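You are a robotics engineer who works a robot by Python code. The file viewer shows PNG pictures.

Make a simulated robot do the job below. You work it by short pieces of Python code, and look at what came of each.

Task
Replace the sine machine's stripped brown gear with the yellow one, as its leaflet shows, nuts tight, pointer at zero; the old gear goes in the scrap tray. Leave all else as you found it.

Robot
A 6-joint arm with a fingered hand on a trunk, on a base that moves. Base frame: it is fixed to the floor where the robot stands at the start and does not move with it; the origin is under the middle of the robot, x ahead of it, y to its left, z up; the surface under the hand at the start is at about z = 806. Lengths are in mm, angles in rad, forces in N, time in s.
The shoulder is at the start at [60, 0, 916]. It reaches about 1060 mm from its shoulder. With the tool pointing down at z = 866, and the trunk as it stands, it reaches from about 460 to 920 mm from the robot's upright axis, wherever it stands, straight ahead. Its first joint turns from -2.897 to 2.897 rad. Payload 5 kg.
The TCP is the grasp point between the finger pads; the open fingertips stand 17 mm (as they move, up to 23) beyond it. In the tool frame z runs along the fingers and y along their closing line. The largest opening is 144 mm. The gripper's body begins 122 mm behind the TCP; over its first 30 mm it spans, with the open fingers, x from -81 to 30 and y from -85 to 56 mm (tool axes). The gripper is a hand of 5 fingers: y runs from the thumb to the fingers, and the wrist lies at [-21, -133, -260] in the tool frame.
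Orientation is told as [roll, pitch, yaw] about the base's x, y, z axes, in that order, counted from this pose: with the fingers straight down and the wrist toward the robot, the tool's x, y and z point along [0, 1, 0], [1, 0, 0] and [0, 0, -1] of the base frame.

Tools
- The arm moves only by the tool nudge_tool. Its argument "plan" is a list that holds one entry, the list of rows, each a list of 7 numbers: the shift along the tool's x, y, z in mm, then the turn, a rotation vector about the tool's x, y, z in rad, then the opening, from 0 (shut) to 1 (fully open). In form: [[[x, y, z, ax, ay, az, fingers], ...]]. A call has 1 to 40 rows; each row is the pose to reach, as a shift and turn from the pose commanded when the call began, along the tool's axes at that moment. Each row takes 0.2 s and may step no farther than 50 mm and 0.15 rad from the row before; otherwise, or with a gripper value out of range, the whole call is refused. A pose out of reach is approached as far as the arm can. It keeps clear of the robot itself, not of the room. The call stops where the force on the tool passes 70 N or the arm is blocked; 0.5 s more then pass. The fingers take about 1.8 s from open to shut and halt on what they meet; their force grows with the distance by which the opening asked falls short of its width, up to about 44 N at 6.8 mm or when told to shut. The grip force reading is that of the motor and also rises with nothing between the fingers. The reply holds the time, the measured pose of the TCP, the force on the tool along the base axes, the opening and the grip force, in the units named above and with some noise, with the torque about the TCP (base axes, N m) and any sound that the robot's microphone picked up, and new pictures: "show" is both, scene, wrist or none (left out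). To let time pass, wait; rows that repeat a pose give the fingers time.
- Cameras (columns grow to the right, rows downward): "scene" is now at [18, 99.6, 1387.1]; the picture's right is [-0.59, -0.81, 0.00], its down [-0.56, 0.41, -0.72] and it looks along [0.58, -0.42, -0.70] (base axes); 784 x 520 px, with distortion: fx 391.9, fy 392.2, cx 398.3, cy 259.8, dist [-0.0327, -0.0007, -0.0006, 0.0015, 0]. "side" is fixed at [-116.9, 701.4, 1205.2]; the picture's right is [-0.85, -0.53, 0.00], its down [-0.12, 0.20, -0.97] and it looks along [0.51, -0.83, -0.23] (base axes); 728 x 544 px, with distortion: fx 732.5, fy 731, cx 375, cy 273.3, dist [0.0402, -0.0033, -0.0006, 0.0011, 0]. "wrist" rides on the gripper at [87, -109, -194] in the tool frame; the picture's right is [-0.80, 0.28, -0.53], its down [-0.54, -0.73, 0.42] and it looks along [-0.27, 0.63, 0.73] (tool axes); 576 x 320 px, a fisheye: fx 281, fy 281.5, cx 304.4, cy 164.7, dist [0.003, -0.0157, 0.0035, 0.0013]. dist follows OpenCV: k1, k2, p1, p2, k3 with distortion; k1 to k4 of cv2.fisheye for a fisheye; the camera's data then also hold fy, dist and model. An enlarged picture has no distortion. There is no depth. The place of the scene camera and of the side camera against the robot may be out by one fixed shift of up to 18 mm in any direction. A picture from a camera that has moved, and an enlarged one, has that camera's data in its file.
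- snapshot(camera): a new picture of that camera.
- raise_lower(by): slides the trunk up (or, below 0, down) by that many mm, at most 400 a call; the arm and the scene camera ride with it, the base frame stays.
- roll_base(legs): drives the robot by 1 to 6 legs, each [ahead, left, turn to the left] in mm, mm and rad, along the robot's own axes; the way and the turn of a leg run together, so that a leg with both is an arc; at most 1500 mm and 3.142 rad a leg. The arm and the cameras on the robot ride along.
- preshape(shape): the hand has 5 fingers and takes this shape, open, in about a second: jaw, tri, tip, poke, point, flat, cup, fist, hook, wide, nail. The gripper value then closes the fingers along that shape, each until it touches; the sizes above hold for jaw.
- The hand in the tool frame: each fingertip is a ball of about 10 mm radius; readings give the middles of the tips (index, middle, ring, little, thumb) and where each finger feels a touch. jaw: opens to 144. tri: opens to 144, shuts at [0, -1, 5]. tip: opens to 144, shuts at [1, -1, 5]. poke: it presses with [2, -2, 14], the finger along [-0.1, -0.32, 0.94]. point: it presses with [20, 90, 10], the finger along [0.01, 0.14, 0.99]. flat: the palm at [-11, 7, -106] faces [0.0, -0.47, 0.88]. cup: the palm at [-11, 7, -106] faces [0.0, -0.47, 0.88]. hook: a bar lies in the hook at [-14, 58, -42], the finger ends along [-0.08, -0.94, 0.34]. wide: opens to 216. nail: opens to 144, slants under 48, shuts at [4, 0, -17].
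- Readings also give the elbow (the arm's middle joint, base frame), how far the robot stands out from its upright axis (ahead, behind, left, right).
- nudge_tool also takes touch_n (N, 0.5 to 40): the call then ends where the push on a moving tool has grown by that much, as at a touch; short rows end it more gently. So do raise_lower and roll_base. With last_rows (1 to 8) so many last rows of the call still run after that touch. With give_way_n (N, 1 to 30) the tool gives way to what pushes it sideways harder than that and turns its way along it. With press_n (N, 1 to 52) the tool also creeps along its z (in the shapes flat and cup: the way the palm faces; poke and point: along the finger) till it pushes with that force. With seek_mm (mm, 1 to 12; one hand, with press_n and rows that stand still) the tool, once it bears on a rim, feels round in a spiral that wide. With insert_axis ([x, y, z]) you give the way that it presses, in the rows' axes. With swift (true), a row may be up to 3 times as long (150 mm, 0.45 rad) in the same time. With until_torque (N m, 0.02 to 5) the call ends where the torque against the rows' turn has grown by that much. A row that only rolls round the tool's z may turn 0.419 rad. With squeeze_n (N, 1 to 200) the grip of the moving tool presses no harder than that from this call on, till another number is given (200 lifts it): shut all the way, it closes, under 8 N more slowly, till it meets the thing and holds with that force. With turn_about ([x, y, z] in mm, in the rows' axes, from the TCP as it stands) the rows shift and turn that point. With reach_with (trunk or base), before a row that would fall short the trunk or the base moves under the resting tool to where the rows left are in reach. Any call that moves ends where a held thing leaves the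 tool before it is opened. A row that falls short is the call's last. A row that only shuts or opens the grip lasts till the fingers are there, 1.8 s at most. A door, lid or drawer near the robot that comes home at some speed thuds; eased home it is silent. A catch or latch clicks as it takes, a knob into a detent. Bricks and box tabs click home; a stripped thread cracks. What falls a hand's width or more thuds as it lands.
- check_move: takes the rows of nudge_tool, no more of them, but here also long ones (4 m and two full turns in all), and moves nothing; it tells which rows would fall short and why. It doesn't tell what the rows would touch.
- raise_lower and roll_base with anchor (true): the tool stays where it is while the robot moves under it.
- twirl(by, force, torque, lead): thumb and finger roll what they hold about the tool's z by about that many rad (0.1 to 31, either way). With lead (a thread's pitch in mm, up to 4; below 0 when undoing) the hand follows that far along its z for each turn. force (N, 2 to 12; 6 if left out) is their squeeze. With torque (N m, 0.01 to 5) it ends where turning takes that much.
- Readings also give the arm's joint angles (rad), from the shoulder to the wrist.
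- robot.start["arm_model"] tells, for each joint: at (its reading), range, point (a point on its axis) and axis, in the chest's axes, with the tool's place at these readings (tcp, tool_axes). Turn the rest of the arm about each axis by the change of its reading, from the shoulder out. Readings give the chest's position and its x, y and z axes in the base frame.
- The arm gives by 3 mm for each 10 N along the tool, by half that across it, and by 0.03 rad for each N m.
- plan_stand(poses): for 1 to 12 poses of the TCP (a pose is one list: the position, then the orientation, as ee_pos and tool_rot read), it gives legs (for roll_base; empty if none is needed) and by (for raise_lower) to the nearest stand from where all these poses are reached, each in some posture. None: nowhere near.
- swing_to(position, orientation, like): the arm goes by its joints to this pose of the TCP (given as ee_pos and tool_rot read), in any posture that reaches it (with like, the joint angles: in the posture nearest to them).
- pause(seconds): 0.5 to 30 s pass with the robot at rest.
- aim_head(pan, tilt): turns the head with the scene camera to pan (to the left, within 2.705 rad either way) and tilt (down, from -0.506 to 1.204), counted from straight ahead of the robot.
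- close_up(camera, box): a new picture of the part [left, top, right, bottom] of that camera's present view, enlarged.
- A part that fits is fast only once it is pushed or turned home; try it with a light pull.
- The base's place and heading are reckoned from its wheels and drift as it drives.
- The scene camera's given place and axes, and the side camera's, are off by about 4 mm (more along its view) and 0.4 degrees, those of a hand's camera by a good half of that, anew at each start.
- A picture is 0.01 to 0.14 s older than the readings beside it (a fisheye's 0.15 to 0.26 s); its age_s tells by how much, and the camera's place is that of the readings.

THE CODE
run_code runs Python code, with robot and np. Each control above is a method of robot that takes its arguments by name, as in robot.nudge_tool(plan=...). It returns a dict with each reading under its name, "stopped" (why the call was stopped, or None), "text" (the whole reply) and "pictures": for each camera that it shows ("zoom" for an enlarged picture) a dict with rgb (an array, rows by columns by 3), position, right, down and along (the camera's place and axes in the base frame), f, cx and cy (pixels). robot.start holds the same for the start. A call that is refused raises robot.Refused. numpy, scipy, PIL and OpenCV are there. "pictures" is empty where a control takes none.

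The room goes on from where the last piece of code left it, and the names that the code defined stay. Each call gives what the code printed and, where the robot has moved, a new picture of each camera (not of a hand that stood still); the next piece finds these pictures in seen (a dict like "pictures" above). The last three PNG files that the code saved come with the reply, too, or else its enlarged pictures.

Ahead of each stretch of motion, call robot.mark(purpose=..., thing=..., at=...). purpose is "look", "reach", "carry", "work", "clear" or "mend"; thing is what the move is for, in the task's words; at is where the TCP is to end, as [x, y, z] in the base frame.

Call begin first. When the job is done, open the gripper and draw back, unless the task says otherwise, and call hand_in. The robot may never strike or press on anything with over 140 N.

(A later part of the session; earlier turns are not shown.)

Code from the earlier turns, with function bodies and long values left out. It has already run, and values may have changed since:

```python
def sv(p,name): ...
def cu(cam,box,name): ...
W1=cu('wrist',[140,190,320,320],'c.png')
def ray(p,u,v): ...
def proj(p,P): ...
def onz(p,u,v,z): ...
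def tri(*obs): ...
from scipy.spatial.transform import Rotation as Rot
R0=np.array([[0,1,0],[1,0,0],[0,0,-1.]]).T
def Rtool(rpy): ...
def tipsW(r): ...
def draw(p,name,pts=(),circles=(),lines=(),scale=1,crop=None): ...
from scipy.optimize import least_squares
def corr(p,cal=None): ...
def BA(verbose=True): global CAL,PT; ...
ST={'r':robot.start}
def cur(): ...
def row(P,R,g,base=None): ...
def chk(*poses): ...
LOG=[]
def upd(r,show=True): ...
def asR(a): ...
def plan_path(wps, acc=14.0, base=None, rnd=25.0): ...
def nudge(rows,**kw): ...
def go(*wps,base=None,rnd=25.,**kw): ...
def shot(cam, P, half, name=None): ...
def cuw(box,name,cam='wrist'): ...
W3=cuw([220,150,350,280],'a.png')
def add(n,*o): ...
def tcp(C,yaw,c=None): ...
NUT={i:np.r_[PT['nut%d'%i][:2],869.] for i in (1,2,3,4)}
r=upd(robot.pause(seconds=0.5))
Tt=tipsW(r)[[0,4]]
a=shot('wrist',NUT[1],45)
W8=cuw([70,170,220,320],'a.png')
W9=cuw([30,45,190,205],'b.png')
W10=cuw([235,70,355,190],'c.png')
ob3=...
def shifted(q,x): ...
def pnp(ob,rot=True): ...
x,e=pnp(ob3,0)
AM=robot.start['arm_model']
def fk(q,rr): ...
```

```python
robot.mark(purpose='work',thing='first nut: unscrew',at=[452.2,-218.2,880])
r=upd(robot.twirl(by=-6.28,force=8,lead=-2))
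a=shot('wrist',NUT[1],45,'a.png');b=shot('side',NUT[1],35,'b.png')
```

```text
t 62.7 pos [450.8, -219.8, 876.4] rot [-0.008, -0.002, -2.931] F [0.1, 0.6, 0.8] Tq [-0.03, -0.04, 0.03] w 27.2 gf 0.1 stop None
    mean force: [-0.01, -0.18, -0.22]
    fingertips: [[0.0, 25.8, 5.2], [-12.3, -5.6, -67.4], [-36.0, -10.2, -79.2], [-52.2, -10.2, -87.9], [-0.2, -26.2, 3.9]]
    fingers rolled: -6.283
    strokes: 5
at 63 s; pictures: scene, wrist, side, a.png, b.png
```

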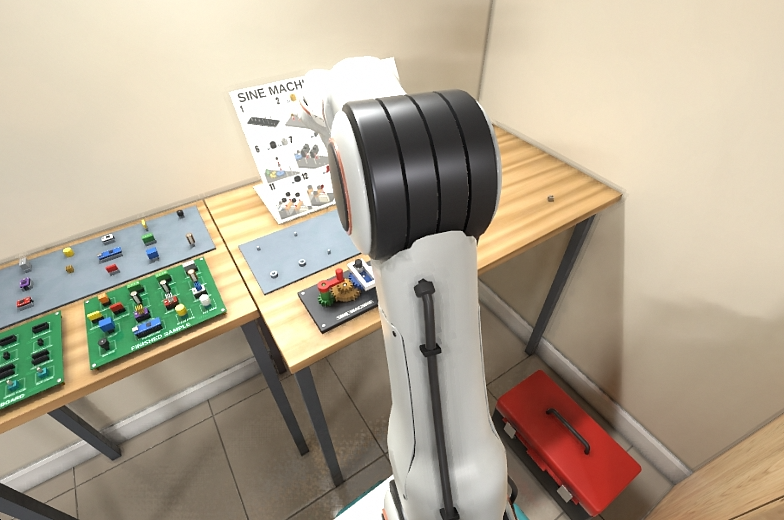

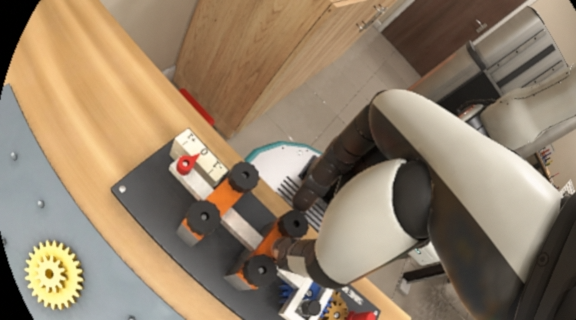

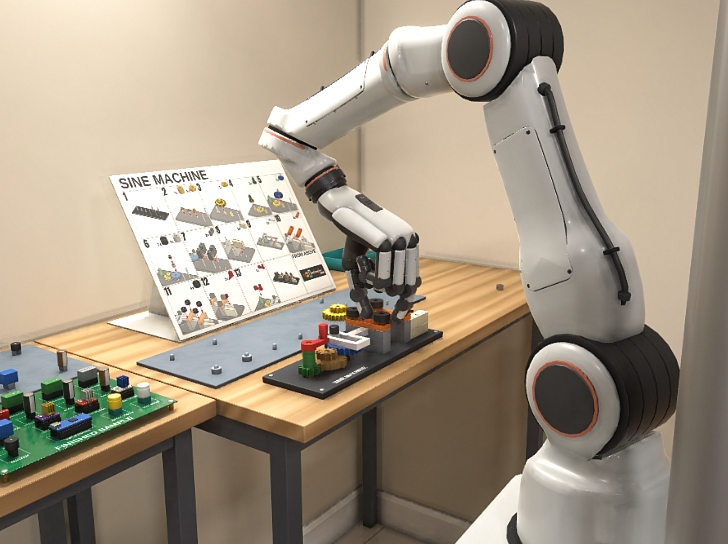

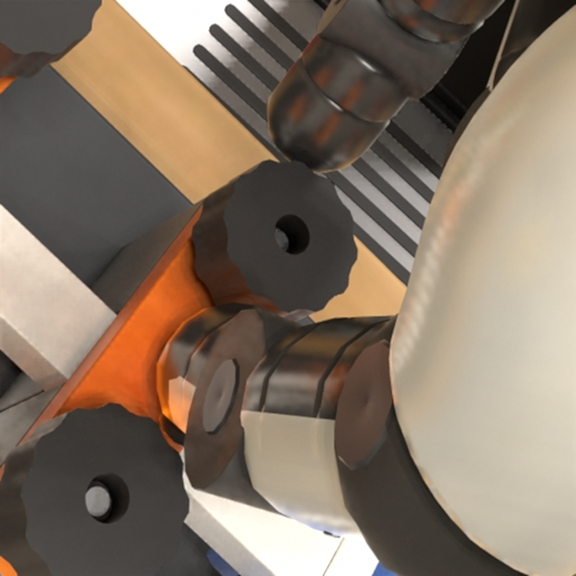

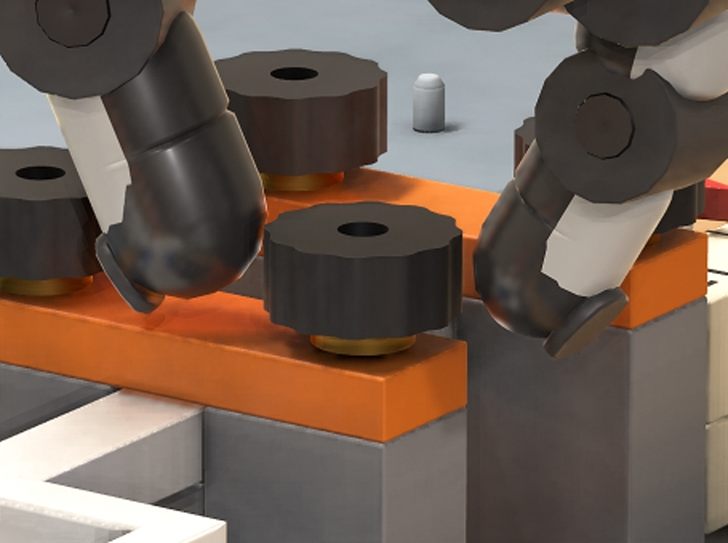

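```python
import time
print(r['text'])
print(onz(corr(b),363,229,873.3),[ (z,proj(corr(b),[*PT['nut1'][:2],z])) for z in (873.3,874.3,875.3)],proj(corr(b),PT['nut2']),proj(corr(b),PT['nut4']))
WP=cuw([150,115,240,205],'a.png')
b2=cuw([355,305,405,342],'b.png','side')
WY=cuw([10,230,100,320],'c.png')
```

```text
clock: 62.7
ee_pos: [450.8, -219.8, 876.4]
tool_rot: [-0.008, -0.002, -2.931]
contact_force: [0.1, 0.6, 0.8]
mean force: [-0.01, -0.18, -0.22]
wrist_torque: [-0.03, -0.04, 0.03]
width: 27.2
gripper_force: 0.1
shape: tip
fingertips: [[0.0, 25.8, 5.2], [-12.3, -5.6, -67.4], [-36.0, -10.2, -79.2], [-52.2, -10.2, -87.9], [-0.2, -26.2, 3.9]]
joint angles: [0.321, 0.312, 0.0, 1.609, -1.117, 2.241, 1.827]
elbow: [198.0, -44.8, 1239.6]
trunk travel left (down, up): [-325.0, 265.0]
robot x, y, heading: [3.3, -1.7, -0.0]
stands out: [643.0, 319.0, 319.0, 319.0]
chest position: [0.5, -0.6, 916.0]
chest axes: [[1.0, 0.0, -0.0009], [0.0, 1.0, 0.0001], [0.0009, -0.0001, 1.0]]
head pan, tilt: [-0.63, 0.77]
fingers rolled: -6.283
strokes: 5
[ 453.11 -218.65  873.3 ] [(873.3, array([362.59, 235.61])), (874.3, array([362.63, 228.19])), (875.3, array([362.67, 220.78]))] [ 40.01 172.43] [295.5   70.99]
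at 63 s; pictures: a.png, b.png, c.png
```

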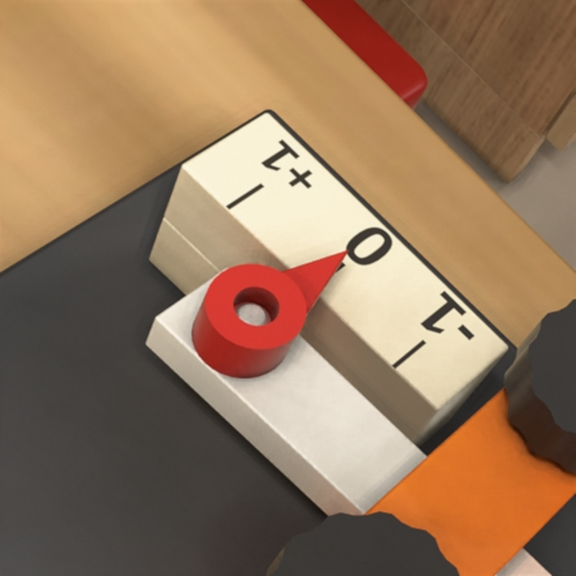

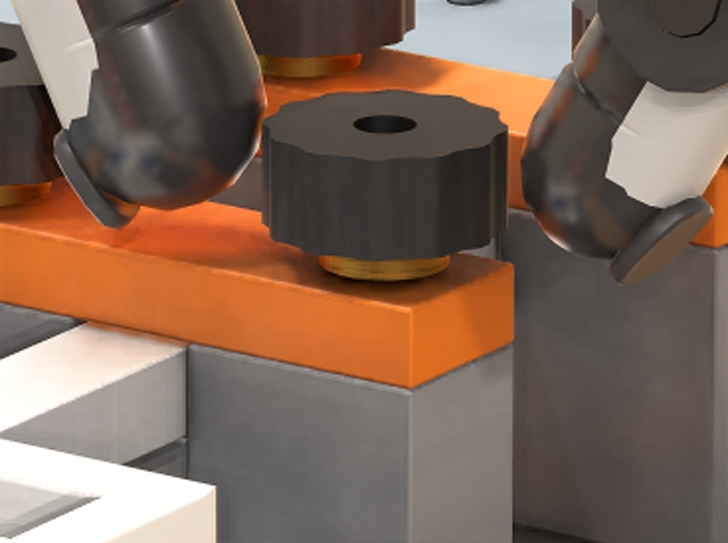

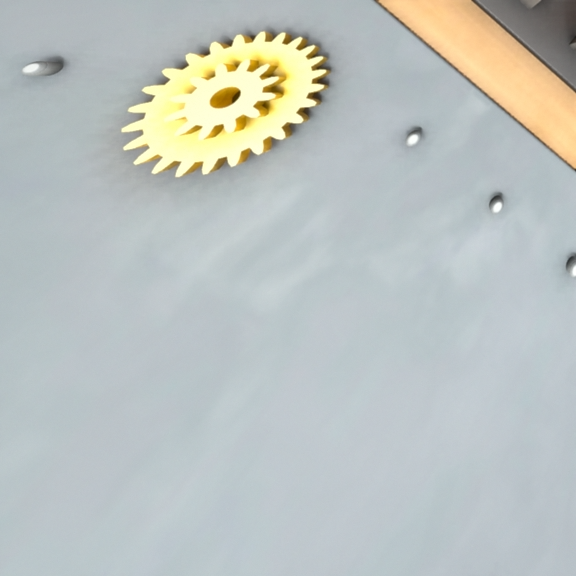

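```python
t0=time.time()
r=upd(robot.twirl(by=-31,force=8,lead=-1))
print(time.time()-t0)
a=shot('wrist',NUT[1]+[0,0,5],45,'a.png');b=shot('side',NUT[1]+[0,0,5],30,'b.png')
```

```text
t 134.0 pos [451.8, -219.8, 876.6] rot [-0.014, 0.01, -1.008] F [-0.6, -0.6, 0.1] Tq [-0.05, -0.02, -0.01] w 30.2 gf 0.1 stop None
    mean force: [0.19, 0.26, -0.44]
    fingertips: [[0.6, 25.2, 6.3], [-11.6, -5.9, -66.5], [-34.8, -10.5, -79.7], [-50.4, -11.6, -87.7], [-0.2, -26.2, 3.9]]
    fingers rolled: -10.297
    strokes: 7
71.0262725353241
at 134 s; pictures: scene, wrist, side, a.png, b.png
```

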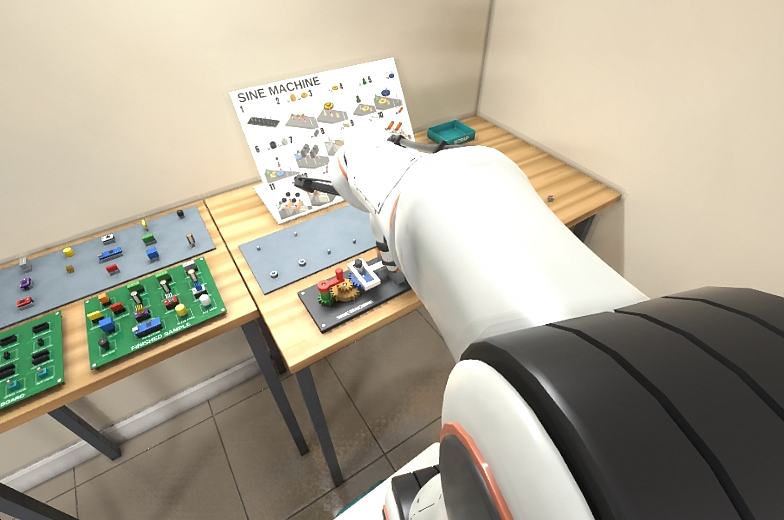

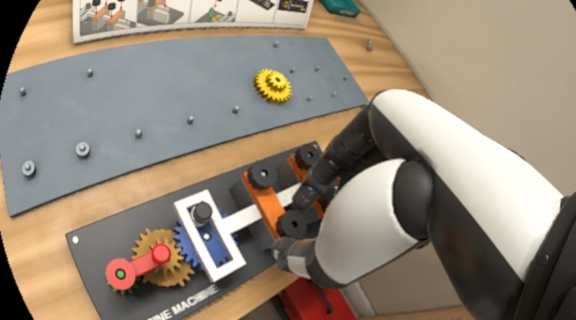

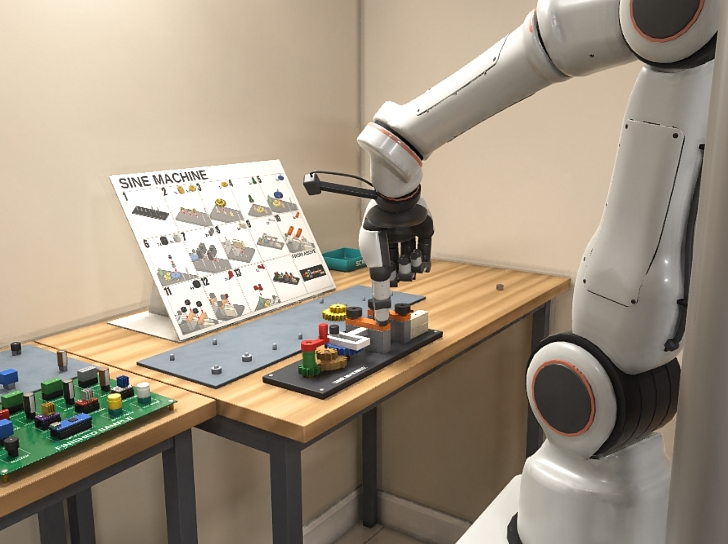

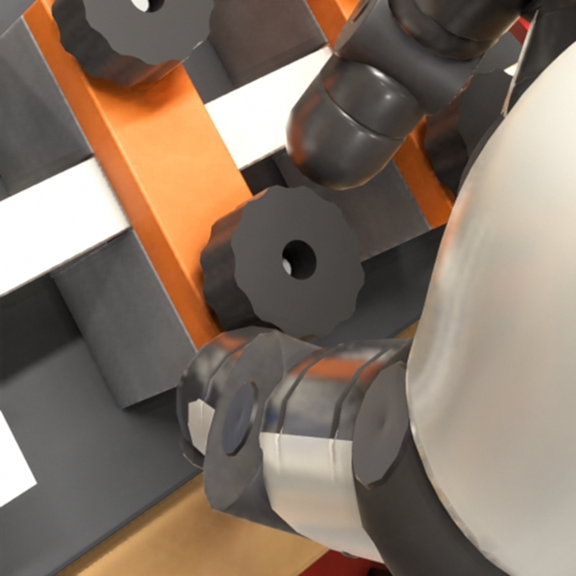

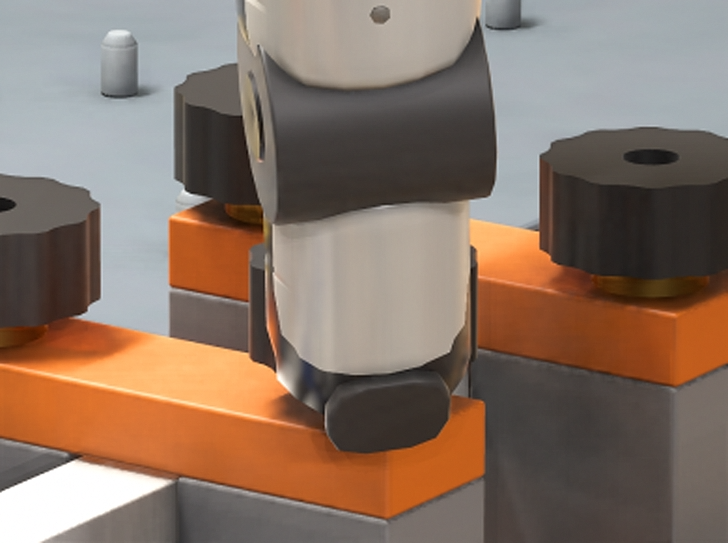

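```python
bb=corr(b)
print(r['text'][-200:])
draw(bb,'b.png',circles=[(np.r_[PT['nut1'][:2],875.8],13),(np.r_[PT['nut1'][:2],864.8],13),(PT['nut3'],13)],scale=1.3)
draw(corr(a),'a.png',circles=[(np.r_[PT['nut1'][:2],875.8],13),(PT['nut2'],13)],scale=1.3)
```

```text
319.0, 319.0, 319.0]
chest position: [-0.1, -0.4, 916.0]
chest axes: [[1.0, 0.0, -0.0002], [0.0, 1.0, -0.0001], [0.0002, 0.0001, 1.0]]
head pan, tilt: [-0.63, 0.77]
fingers rolled: -10.297
strokes: 7
at 134 s; pictures: b.png, a.png
```

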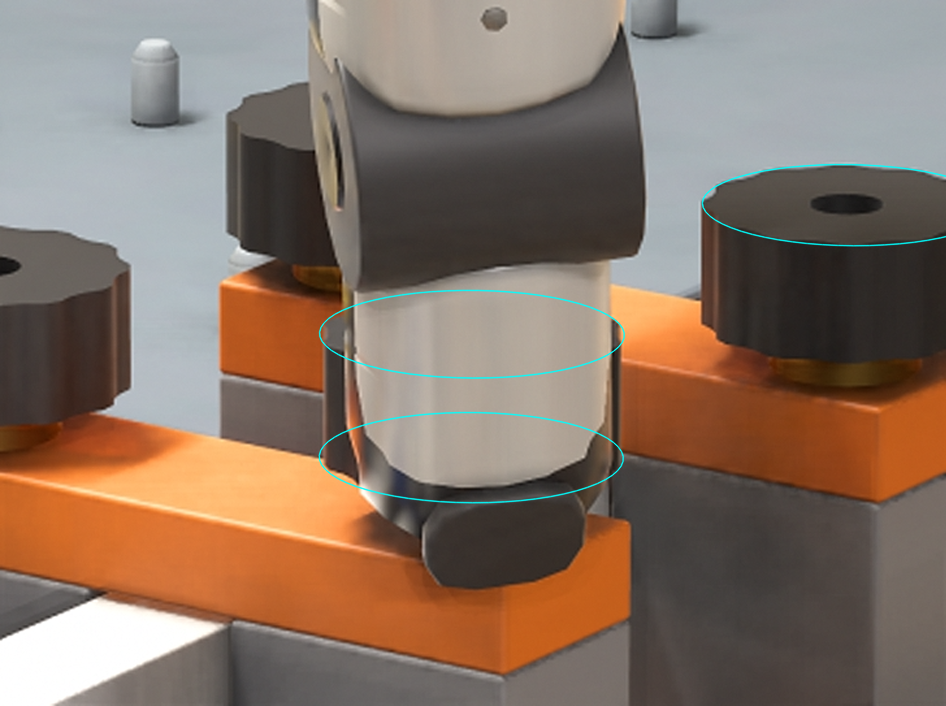

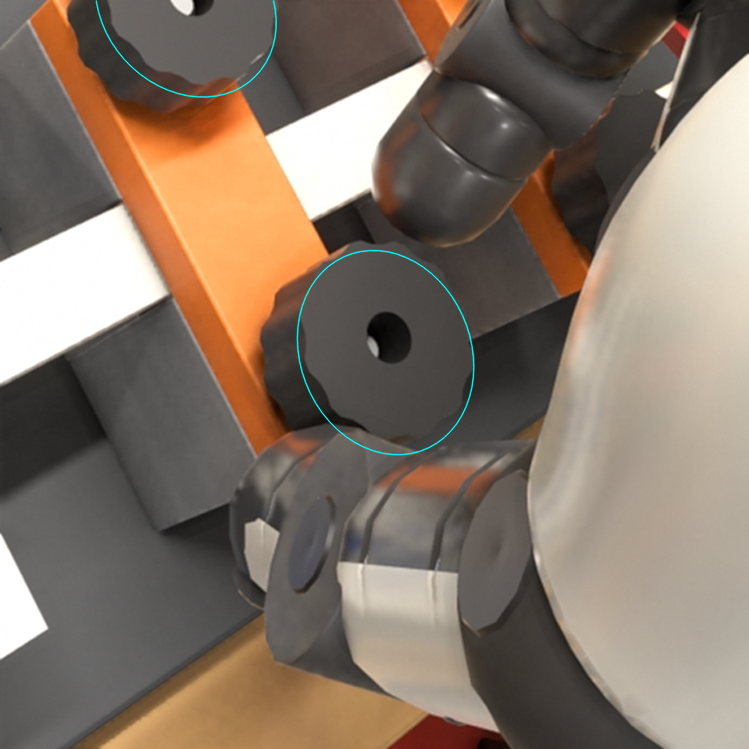

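```python
r=upd(robot.twirl(by=-31,force=8,lead=-1))
print(r.keys())
a=shot('wrist',NUT[1]+[0,0,5],45,'a.png');b=shot('side',NUT[1]+[0,0,5],30,'b.png')
```

```text
t 200.5 pos [451.0, -219.4, 879.2] rot [-0.029, 0.016, -1.007] F [0.4, 0.6, 0.3] Tq [0.04, 0.02, 0.01] w 26.9 gf 0.0 stop None
    mean force: [0.03, 0.04, -0.16]
    fingertips: [[0.7, 25.1, 6.0], [-11.6, -5.9, -66.5], [-35.7, -10.3, -79.1], [-52.4, -10.9, -88.6], [-0.2, -26.2, 3.9]]
    fingers rolled: -8.378
    strokes: 6
dict_keys(['stopped', 'text', 'clock', 'ee_pos', 'tool_rot', 'contact_force', 'mean force', 'wrist_torque', 'width', 'gripper_force', 'shape', 'fingertips', 'joint angles', 'elbow', 'trunk travel left (down, up)', 'robot x, y, heading', 'stands out', 'chest position', 'chest axes', 'head pan, tilt', 'fingers rolled', 'strokes', 'pictures'])
at 201 s; pictures: scene, wrist, side, a.png, b.png
```

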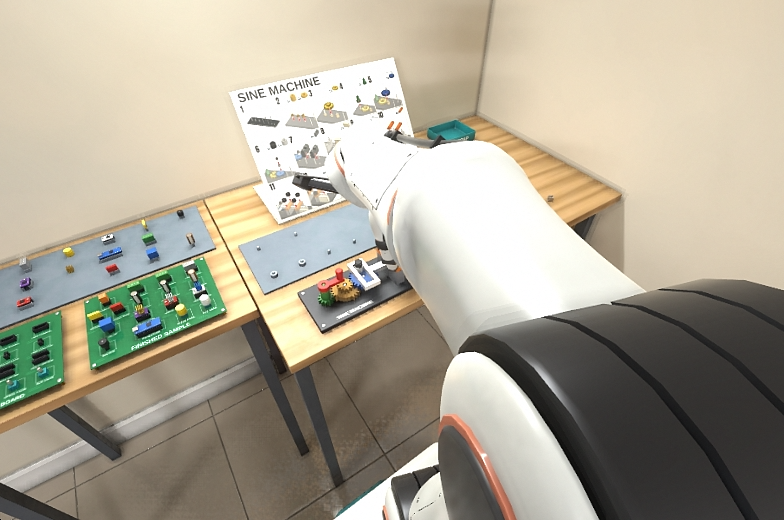

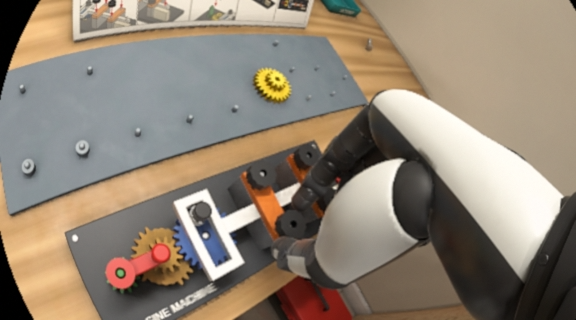

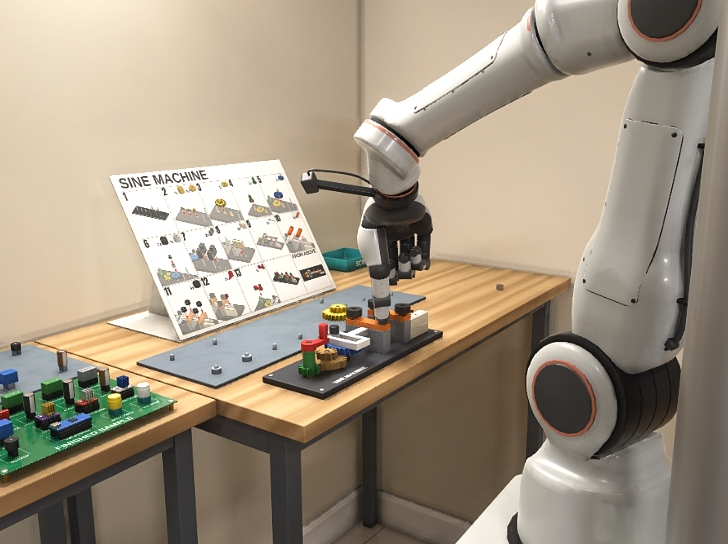

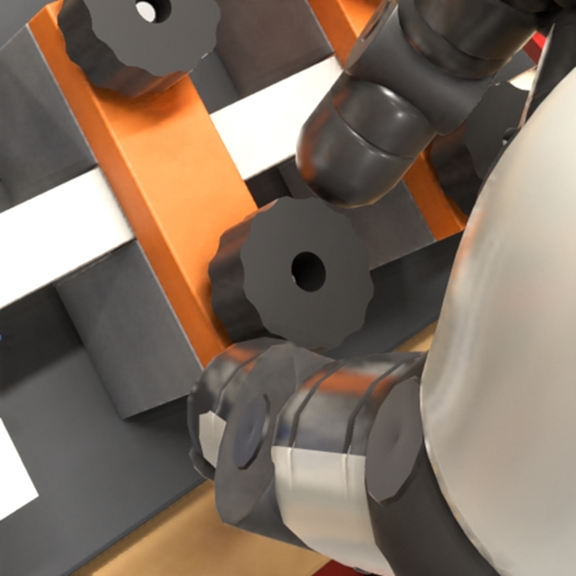

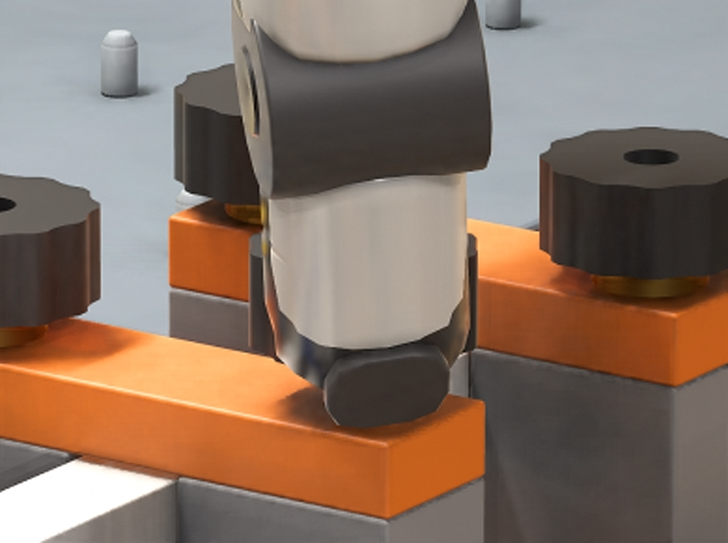

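```python
ST['g']=0.21
CP=np.array([0.4,-0.8,4.9])
P=tcp(NUT[1]+[0,0,3.8],-1.007);print(P)
r=nudge([row(P,asR(-1.007),0.21)])
r=upd(robot.twirl(by=-31,force=8,lead=-1))
a=shot('wrist',NUT[1]+[0,0,5],45,'a.png');b=shot('side',NUT[1]+[0,0,5],30,'b.png')
```

```text
[ 451.69 -216.99  877.7 ]
t 201.6 pos [451.7, -217.3, 879.1] rot [-0.004, -0.002, -1.007] F [-0.5, 0.1, 0.0] Tq [-0.03, 0.02, 0.01] w 30.8 gf 0.1 stop None
    fingertips: [[1.2, 23.4, 5.0], [-11.8, -4.2, -66.1], [-35.7, -10.3, -79.1], [-52.6, -12.5, -87.6], [0.3, -27.1, 3.8]]
    joints allow a turn about the tool's z of: [3.316, -0.349]
t 218.7 pos [450.5, -220.4, 885.5] rot [-0.005, 0.002, -1.002] F [-1.0, -0.8, 0.2] Tq [0.02, 0.02, -0.02] w 20.5 gf 8.0 stop it has come off its thread and is still held
    fingertips: [[1.0, 19.7, 6.1], [-11.8, -2.7, -83.1], [-36.4, -5.0, -92.2], [-52.3, -7.9, -101.2], [1.1, -21.8, 3.7]]
    touch: [[0.7, 12.2, 6.4], -, -, -, [-0.6, -13.0, 4.9]]
    fingers rolled: -2.094
    strokes: 2
    stopped: it has come off its thread and is still held
at 219 s; pictures: scene, wrist, side, a.png, b.png
```

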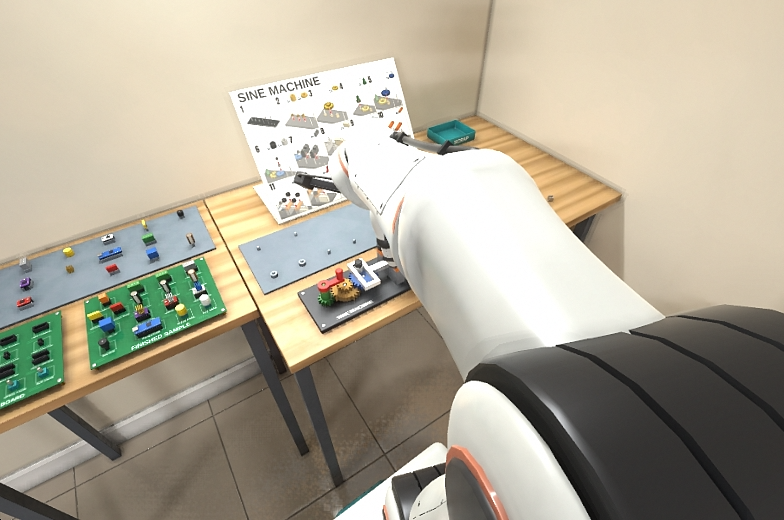

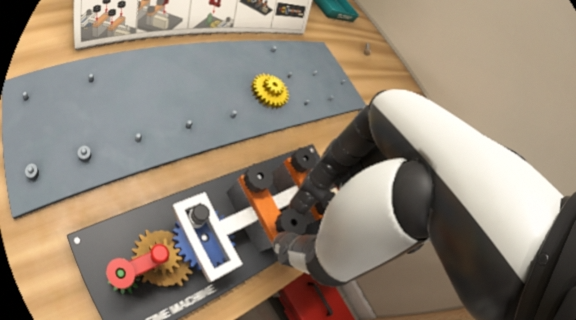

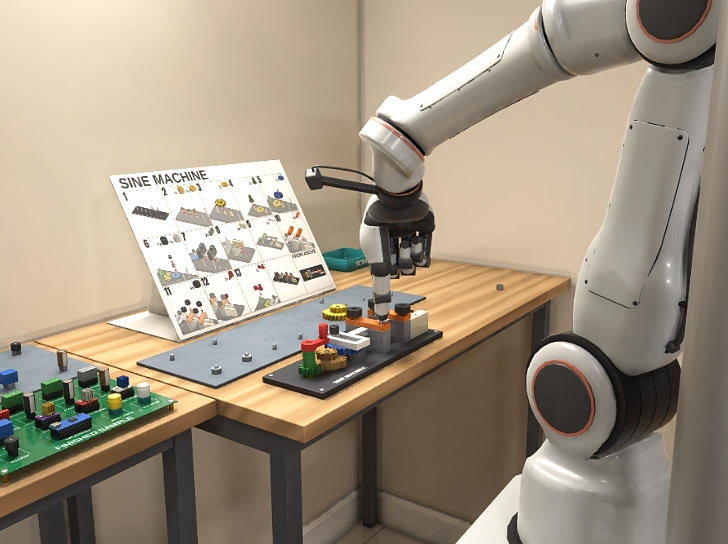

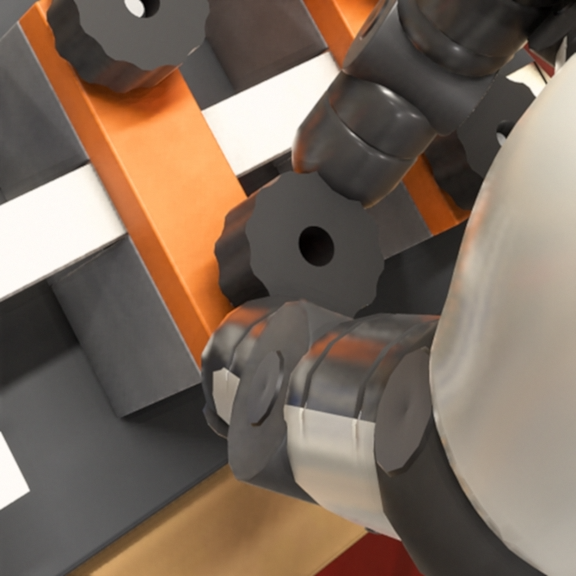

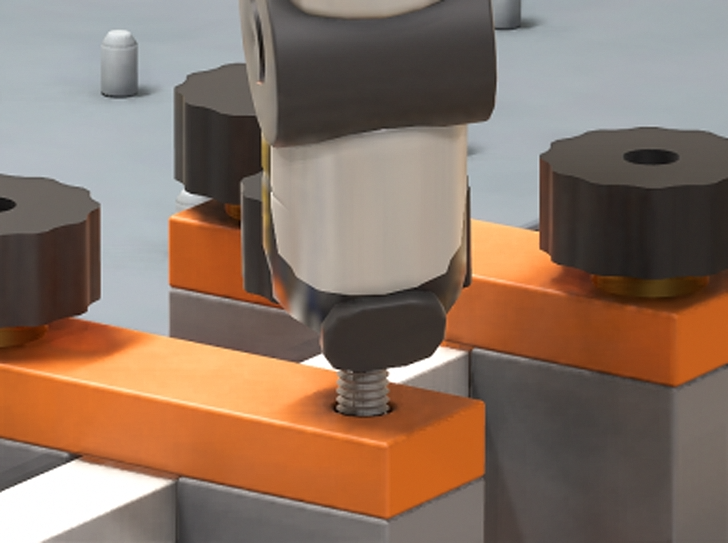

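```python
YN=-1.0
PARK={1:np.array([650,-275.]),2:np.array([705,-280.]),3:np.array([652,-220.]),4:np.array([707,-225.])}
ST['g']=0.0
p0,_=cur()
robot.mark(purpose='carry',thing='first nut',at=[650,-275,823])
r=go((p0+[0,0,32],YN,0,25),([650,-275,900],YN,0,45),([650,-275,829],YN,0,30),squeeze_n=8)
def down(d,step=1.5,g=None,**kw):
    n=int(np.ceil(d/step));g=ST['g'] if g is None else g
    p0,Rc=cur()
    return nudge([row(p0-[0,0,d*(i+1)/n],Rc,g) for i in range(n)],**kw)
r=down(10,touch_n=2)
C=np.r_[650,-275,815.]
a=shot('wrist',C,45,'a.png');b=shot('side',C,30,'b.png')
```

```text
t 221.8 pos [652.1, -273.5, 827.4] rot [0.0, -0.001, -1.003] F [-0.3, 0.2, -0.4] Tq [0.0, 0.01, 0.03] w 20.5 gf 8.2 stop None
    fingertips: [[1.0, 19.7, 6.1], [-11.8, -2.7, -83.1], [-36.4, -5.0, -92.2], [-52.3, -7.9, -101.2], [1.1, -21.8, 3.7]]
    touch: [[0.4, 11.9, 5.9], -, -, -, [1.2, -13.1, 3.8]]
    joints allow a turn about the tool's z of: [1.745, -0.349]
t 223.4 pos [649.0, -272.5, 823.2] rot [0.0, -0.001, -1.003] F [0.7, -0.1, -0.1] Tq [0.0, -0.03, 0.0] w 21.4 gf 8.2 stop stopped in row 5: the force on the tool changed by as much as was asked; the commanded pose now lies on the row's line, as far along as the tool got
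    fingertips: [[1.1, 18.6, 5.9], [-11.8, -2.7, -83.1], [-36.4, -5.0, -92.2], [-52.3, -7.9, -101.2], [1.1, -21.8, 3.7]]
    touch: [[0.8, 11.2, 5.5], -, -, -, [0.8, -13.3, 3.3]]
    joints allow a turn about the tool's z of: [1.745, -0.349]
    stopped in row 5: the force on the tool changed by as much as was asked; the commanded pose now lies on the row's line, as far along as the tool got
at 223 s; pictures: scene, wrist, side, a.png, b.png
```

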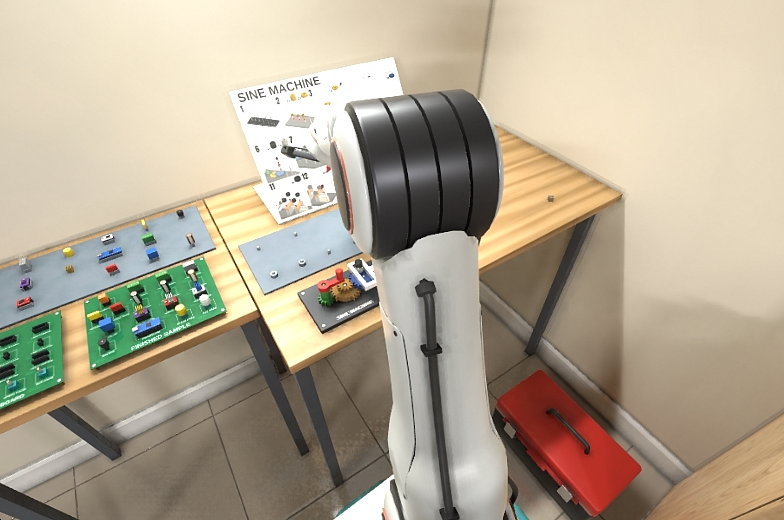

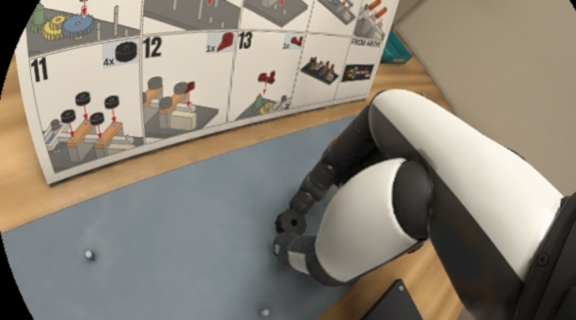

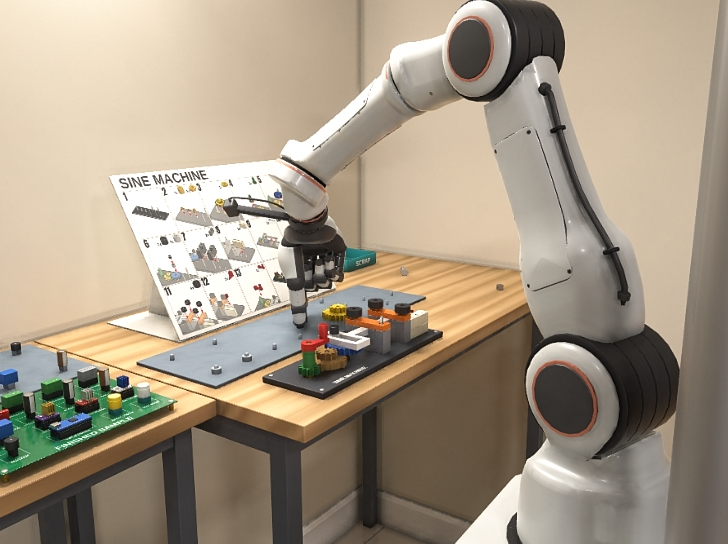

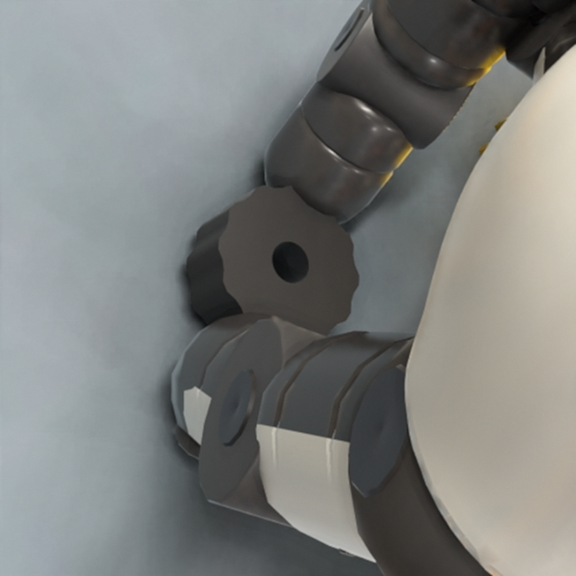

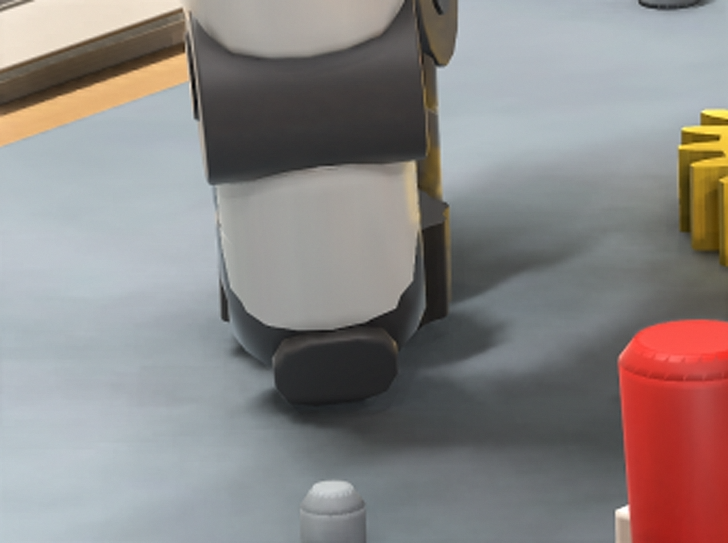

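```python
for rr in LOG:
    P_,R_=fk(rr['joint angles'],rr);print(P_,np.array(rr['ee_pos'])-P_,Rot.from_matrix(R_@R0.T).as_euler('xyz')*1000,rr['tool_rot'])
Rm=Rtool(r['tool_rot'])
print('cam-implied',a['position']-Rm@[87,-109,-194.5])
print(onz(corr(a),290,261,821.5))
```

```text
[ 515.11 -121.07  991.74] [ 0.29 -0.23 -0.44] [-0.09 -2.1  -1.19] [-0.002, 0.001, -0.001]
[ 451.76 -217.54  925.18] [ 0.44  0.14 -0.28] [   6.68   -1.59 -827.44] [0.005, -0.002, -0.826]
[ 450.88 -218.18  873.79] [ 0.12  1.68 -0.99] [  -2.79    4.01 -833.62] [-0.003, 0.003, -0.834]
[ 451.37 -218.28  874.02] [-0.17  1.78 -1.42] [  -1.52    2.5  -833.91] [-0.003, 0.002, -0.834]
[ 450.55 -220.03  876.36] [0.25 0.23 0.04] [   -5.57    -0.96 -2930.23] [-0.008, -0.002, -2.931]
[ 450.52 -219.98  877.28] [ 1.28  0.18 -0.68] [  -12.12     9.86 -1006.5 ] [-0.014, 0.01, -1.008]
[ 450.45 -219.49  880.22] [ 0.55  0.09 -1.02] [  -28.93    15.72 -1005.98] [-0.029, 0.016, -1.007]
[ 451.38 -217.3   878.58] [0.32 0.   0.52] [   -4.52    -1.38 -1006.12] [-0.004, -0.002, -1.007]
[ 450.03 -219.98  885.33] [ 0.47 -0.42  0.17] [   -5.97     0.14 -1000.62] [-0.005, 0.002, -1.002]
[ 650.23 -275.97  827.4 ] [1.87 2.47 0.  ] [   -0.81     0.39 -1001.4 ] [0.0, -0.001, -1.003]
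[ 648.02 -274.95  823.8 ] [ 0.98  2.45 -0.6 ] [   -1.09     0.55 -1003.5 ] [0.0, -0.001, -1.003]
cam-implied [ 649.07 -272.35  825.21]
[ 651.7  -271.32  821.5 ]
at 223 s; pictures: none, as the robot has not moved
```

```python
al=np.array([-0.2683,0.6262,0.7320]);ri=np.array([-0.7972,0.2830,-0.5333]);al/=np.linalg.norm(al);ri-=al*(al@ri);ri/=np.linalg.norm(ri);dn=np.cross(al,ri);print(dn)
CT=np.array([86.8,-109.,-194.6])
def toolcam(p):
    q=dict(p);q.update(position=CT.copy(),along=al,right=ri,down=dn,cam='w');return corr(q)
tc=toolcam(a)
for z in (0,1,2,3): print(z,onz(tc,290,261,z))
tp=np.array(r['fingertips'])
draw(tc,'a.png',tp[[0,4]],[(np.r_[onz(tc,290,261,1.5)],13)],scale=1.4)
print(proj(tc,tp[0]))
```

```text
[-0.54 -0.73  0.42]
0 [ 4.06 -1.81  0.  ]
1 [ 3.65 -1.26  1.  ]
2 [ 3.23 -0.71  2.  ]
3 [ 2.81 -0.16  3.  ]
[323.53 175.06]
at 223 s; pictures: a.png
```

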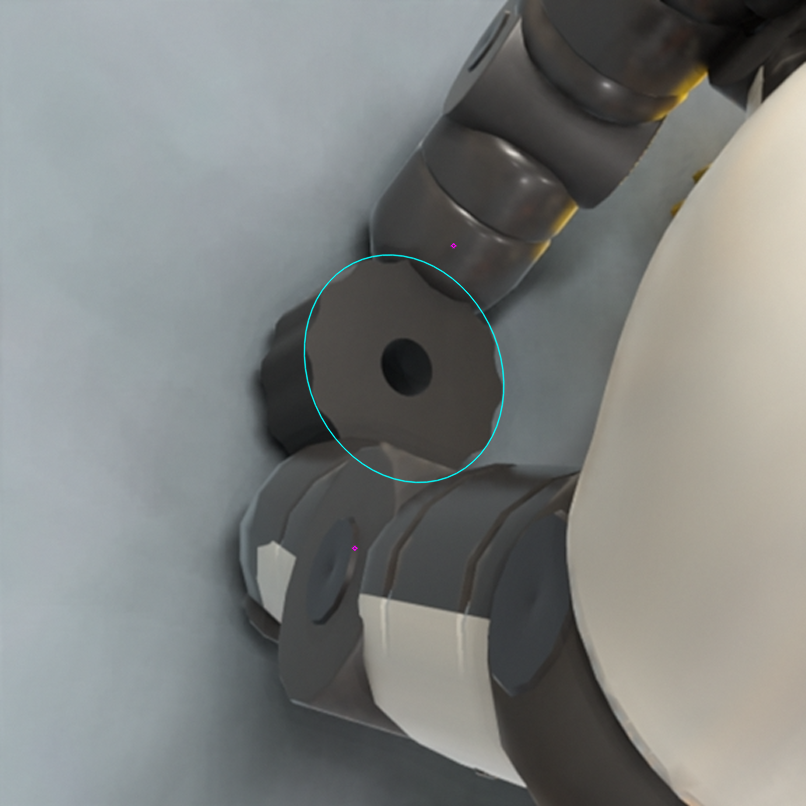

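```python
REL={1:(cur(),r['joint angles'])}
p0,Rc=cur()
robot.mark(purpose='clear',thing='first nut',at=(p0+[0,0,30]).tolist())
YU=-2.85
P=tcp(NUT[2],YU)
print(chk((p0+[0,0,70],[0,0,-1.2]),(P+[0,0,40],[0,0,-2.0]),(P+[0,0,30],[0,0,YU]),(P,[0,0,YU]),(P,[0,0,YU+2.1])))
r=nudge([row(p0,Rc,0.25)])
robot.mark(purpose='reach',thing='second nut',at=P.tolist())
r=go((p0+[0,0,60],-1.1,0.25,30),(P+[0,0,45],YU+0.1,0.25,45),(P+[0,0,20],YU,0.24,15))
a=shot('wrist',NUT[2],45,'a.png');b=shot('side',NUT[2]+[0,0,8],35,'b.png')
print(proj(corr(a),PT['nut2']))
```

```text
every row is in reach
fingertips at the last pose, as now bent (base frame): [[518.0, -232.0, 869.0], [493.0, -226.0, 958.0], [474.0, -242.0, 968.0], [462.0, -252.0, 976.0], [488.0, -204.0, 871.0]]
t 224.9 pos [649.1, -272.5, 823.2] rot [0.0, -0.001, -1.003] F [-0.1, -0.6, 1.5] Tq [-0.03, -0.03, 0.02] w 37.9 gf 0.1 stop None
    mean force: [0.01, 0.27, 0.26]
    fingertips: [[0.0, 30.5, 5.6], [-13.5, -5.2, -67.9], [-35.8, -12.1, -81.1], [-52.3, -11.4, -89.3], [-0.3, -28.4, 4.1]]
    touch: [[4.9, 31.0, 17.4], -, -, -, -]
    joints allow a turn about the tool's z of: [1.745, -0.349]
t 229.0 pos [503.8, -219.2, 893.0] rot [0.003, -0.003, -2.845] F [-0.3, 0.4, 0.1] Tq [-0.04, 0.03, 0.0] w 34.3 gf 0.0 stop None
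    fingertips: [[-0.1, 27.2, 6.3], [-12.3, -5.1, -66.2], [-34.7, -10.3, -78.4], [-52.3, -12.3, -88.0], [-0.3, -28.4, 4.1]]
    joints allow a turn about the tool's z of: [1.571, -2.269]
[307.56 263.12]
at 229 s; pictures: scene, wrist, side, a.png, b.png
```

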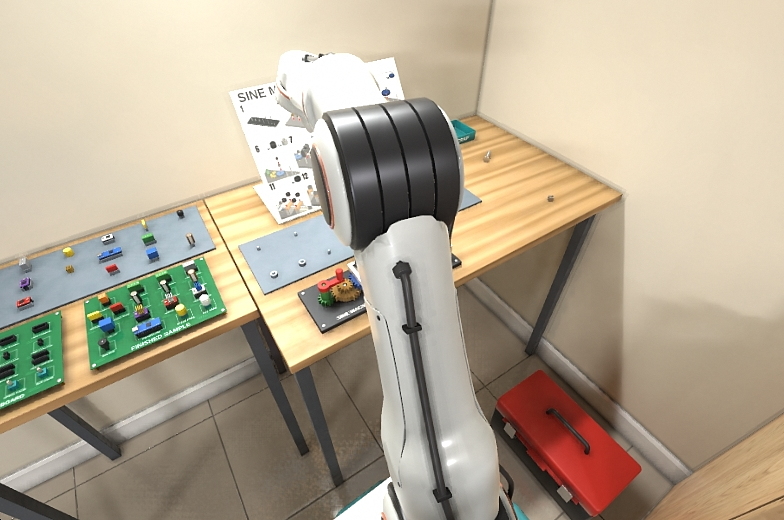

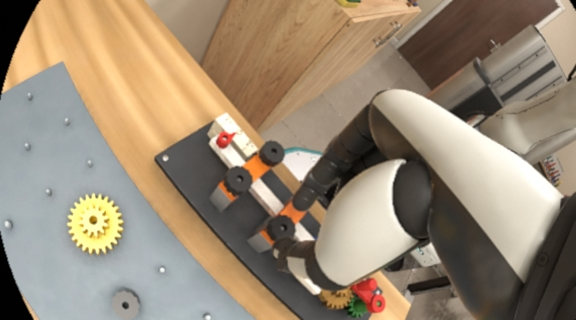

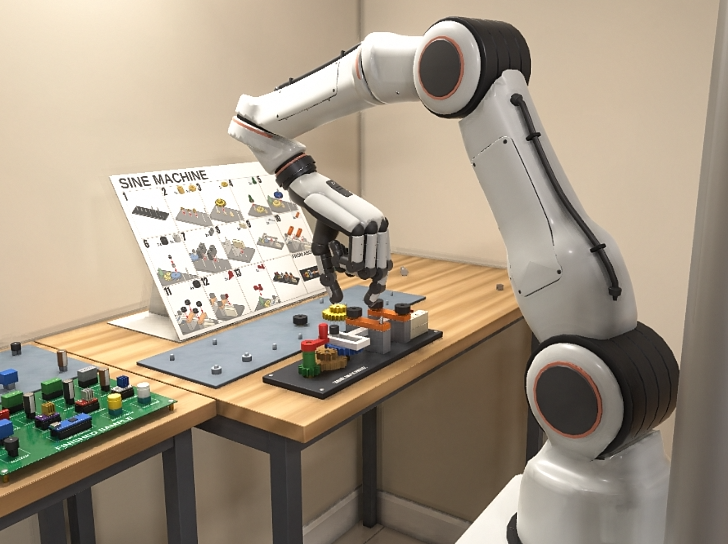

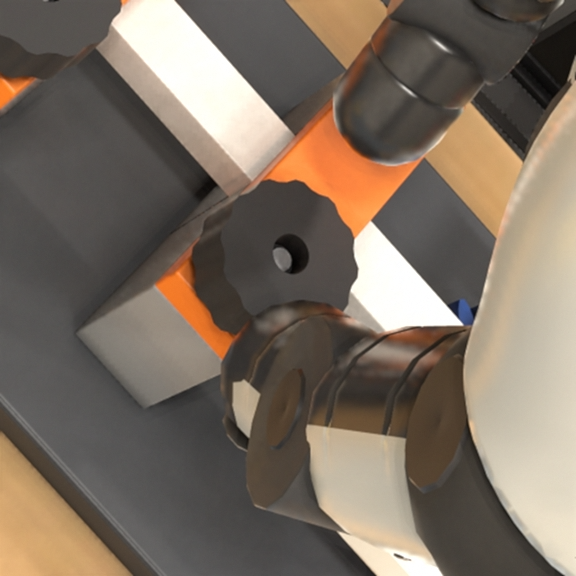

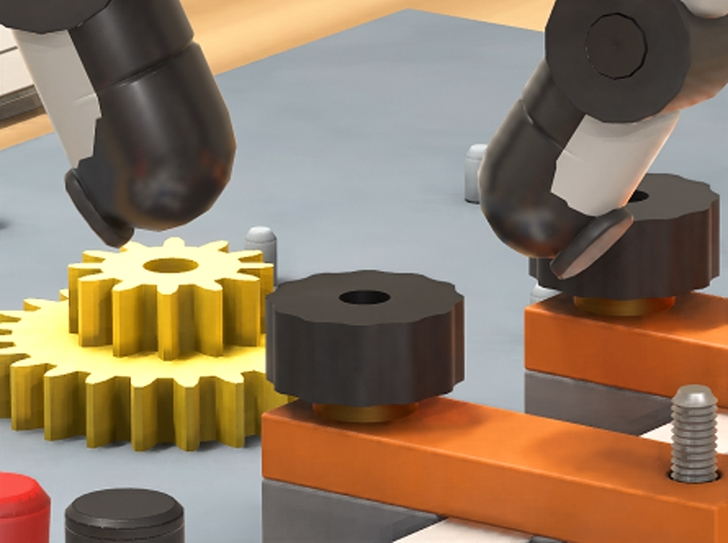

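```python
A4=a;B4=b
W11=cuw([150,100,300,250],'a.png')
W12=cuw([0,80,180,260],'b.png')
W13=cuw([70,170,220,320],'c.png')
for p in (W11,W12,W13,WY):
    print({n:np.round(proj(corr(p),P),1).tolist() for n,P in PT.items() if 0<proj(corr(p),P).min() and proj(corr(p),P).max()<576})
```

```text
{'nut2': [532.4, 463.9], 'nut4': [386.3, 298.2], 'nut3': [499.2, 206.1]}
{'green': [328.6, 362.8], 'cap': [299.7, 340.9], 'handle': [325.1, 350.5], 'nut1': [293.4, 303.1], 'yokeFL': [311.7, 329.0], 'rivBL': [313.4, 392.0], 'rivFL': [327.5, 355.7], 'm1': [275.1, 549.9], 'm2': [228.2, 503.1], 'c1': [308.7, 451.3], 'c2': [285.0, 425.9], 'm3': [260.1, 399.8], 'matFL': [323.3, 437.3], 'baseBL': [314.2, 398.4], 'nut2': [279.4, 319.2], 'nut4': [258.3, 295.3], 'yel': [161.0, 322.5], 'brown': [309.3, 349.5], 'blue': [296.6, 336.2], 'nut3': [274.6, 282.0], 'm5': [210.4, 346.7], 'm6': [36.4, 339.2], 'n1': [112.7, 307.0], 'n2': [80.6, 274.0], 'n4': [134.2, 259.4]}
{'yel': [215.3, 180.3], 'm5': [424.2, 283.0], 'n1': [10.7, 114.7]}
{'yel': [227.0, 108.4], 'm5': [415.3, 147.7], 'n1': [32.7, 80.4]}
at 229 s; pictures: a.png, b.png, c.png
```

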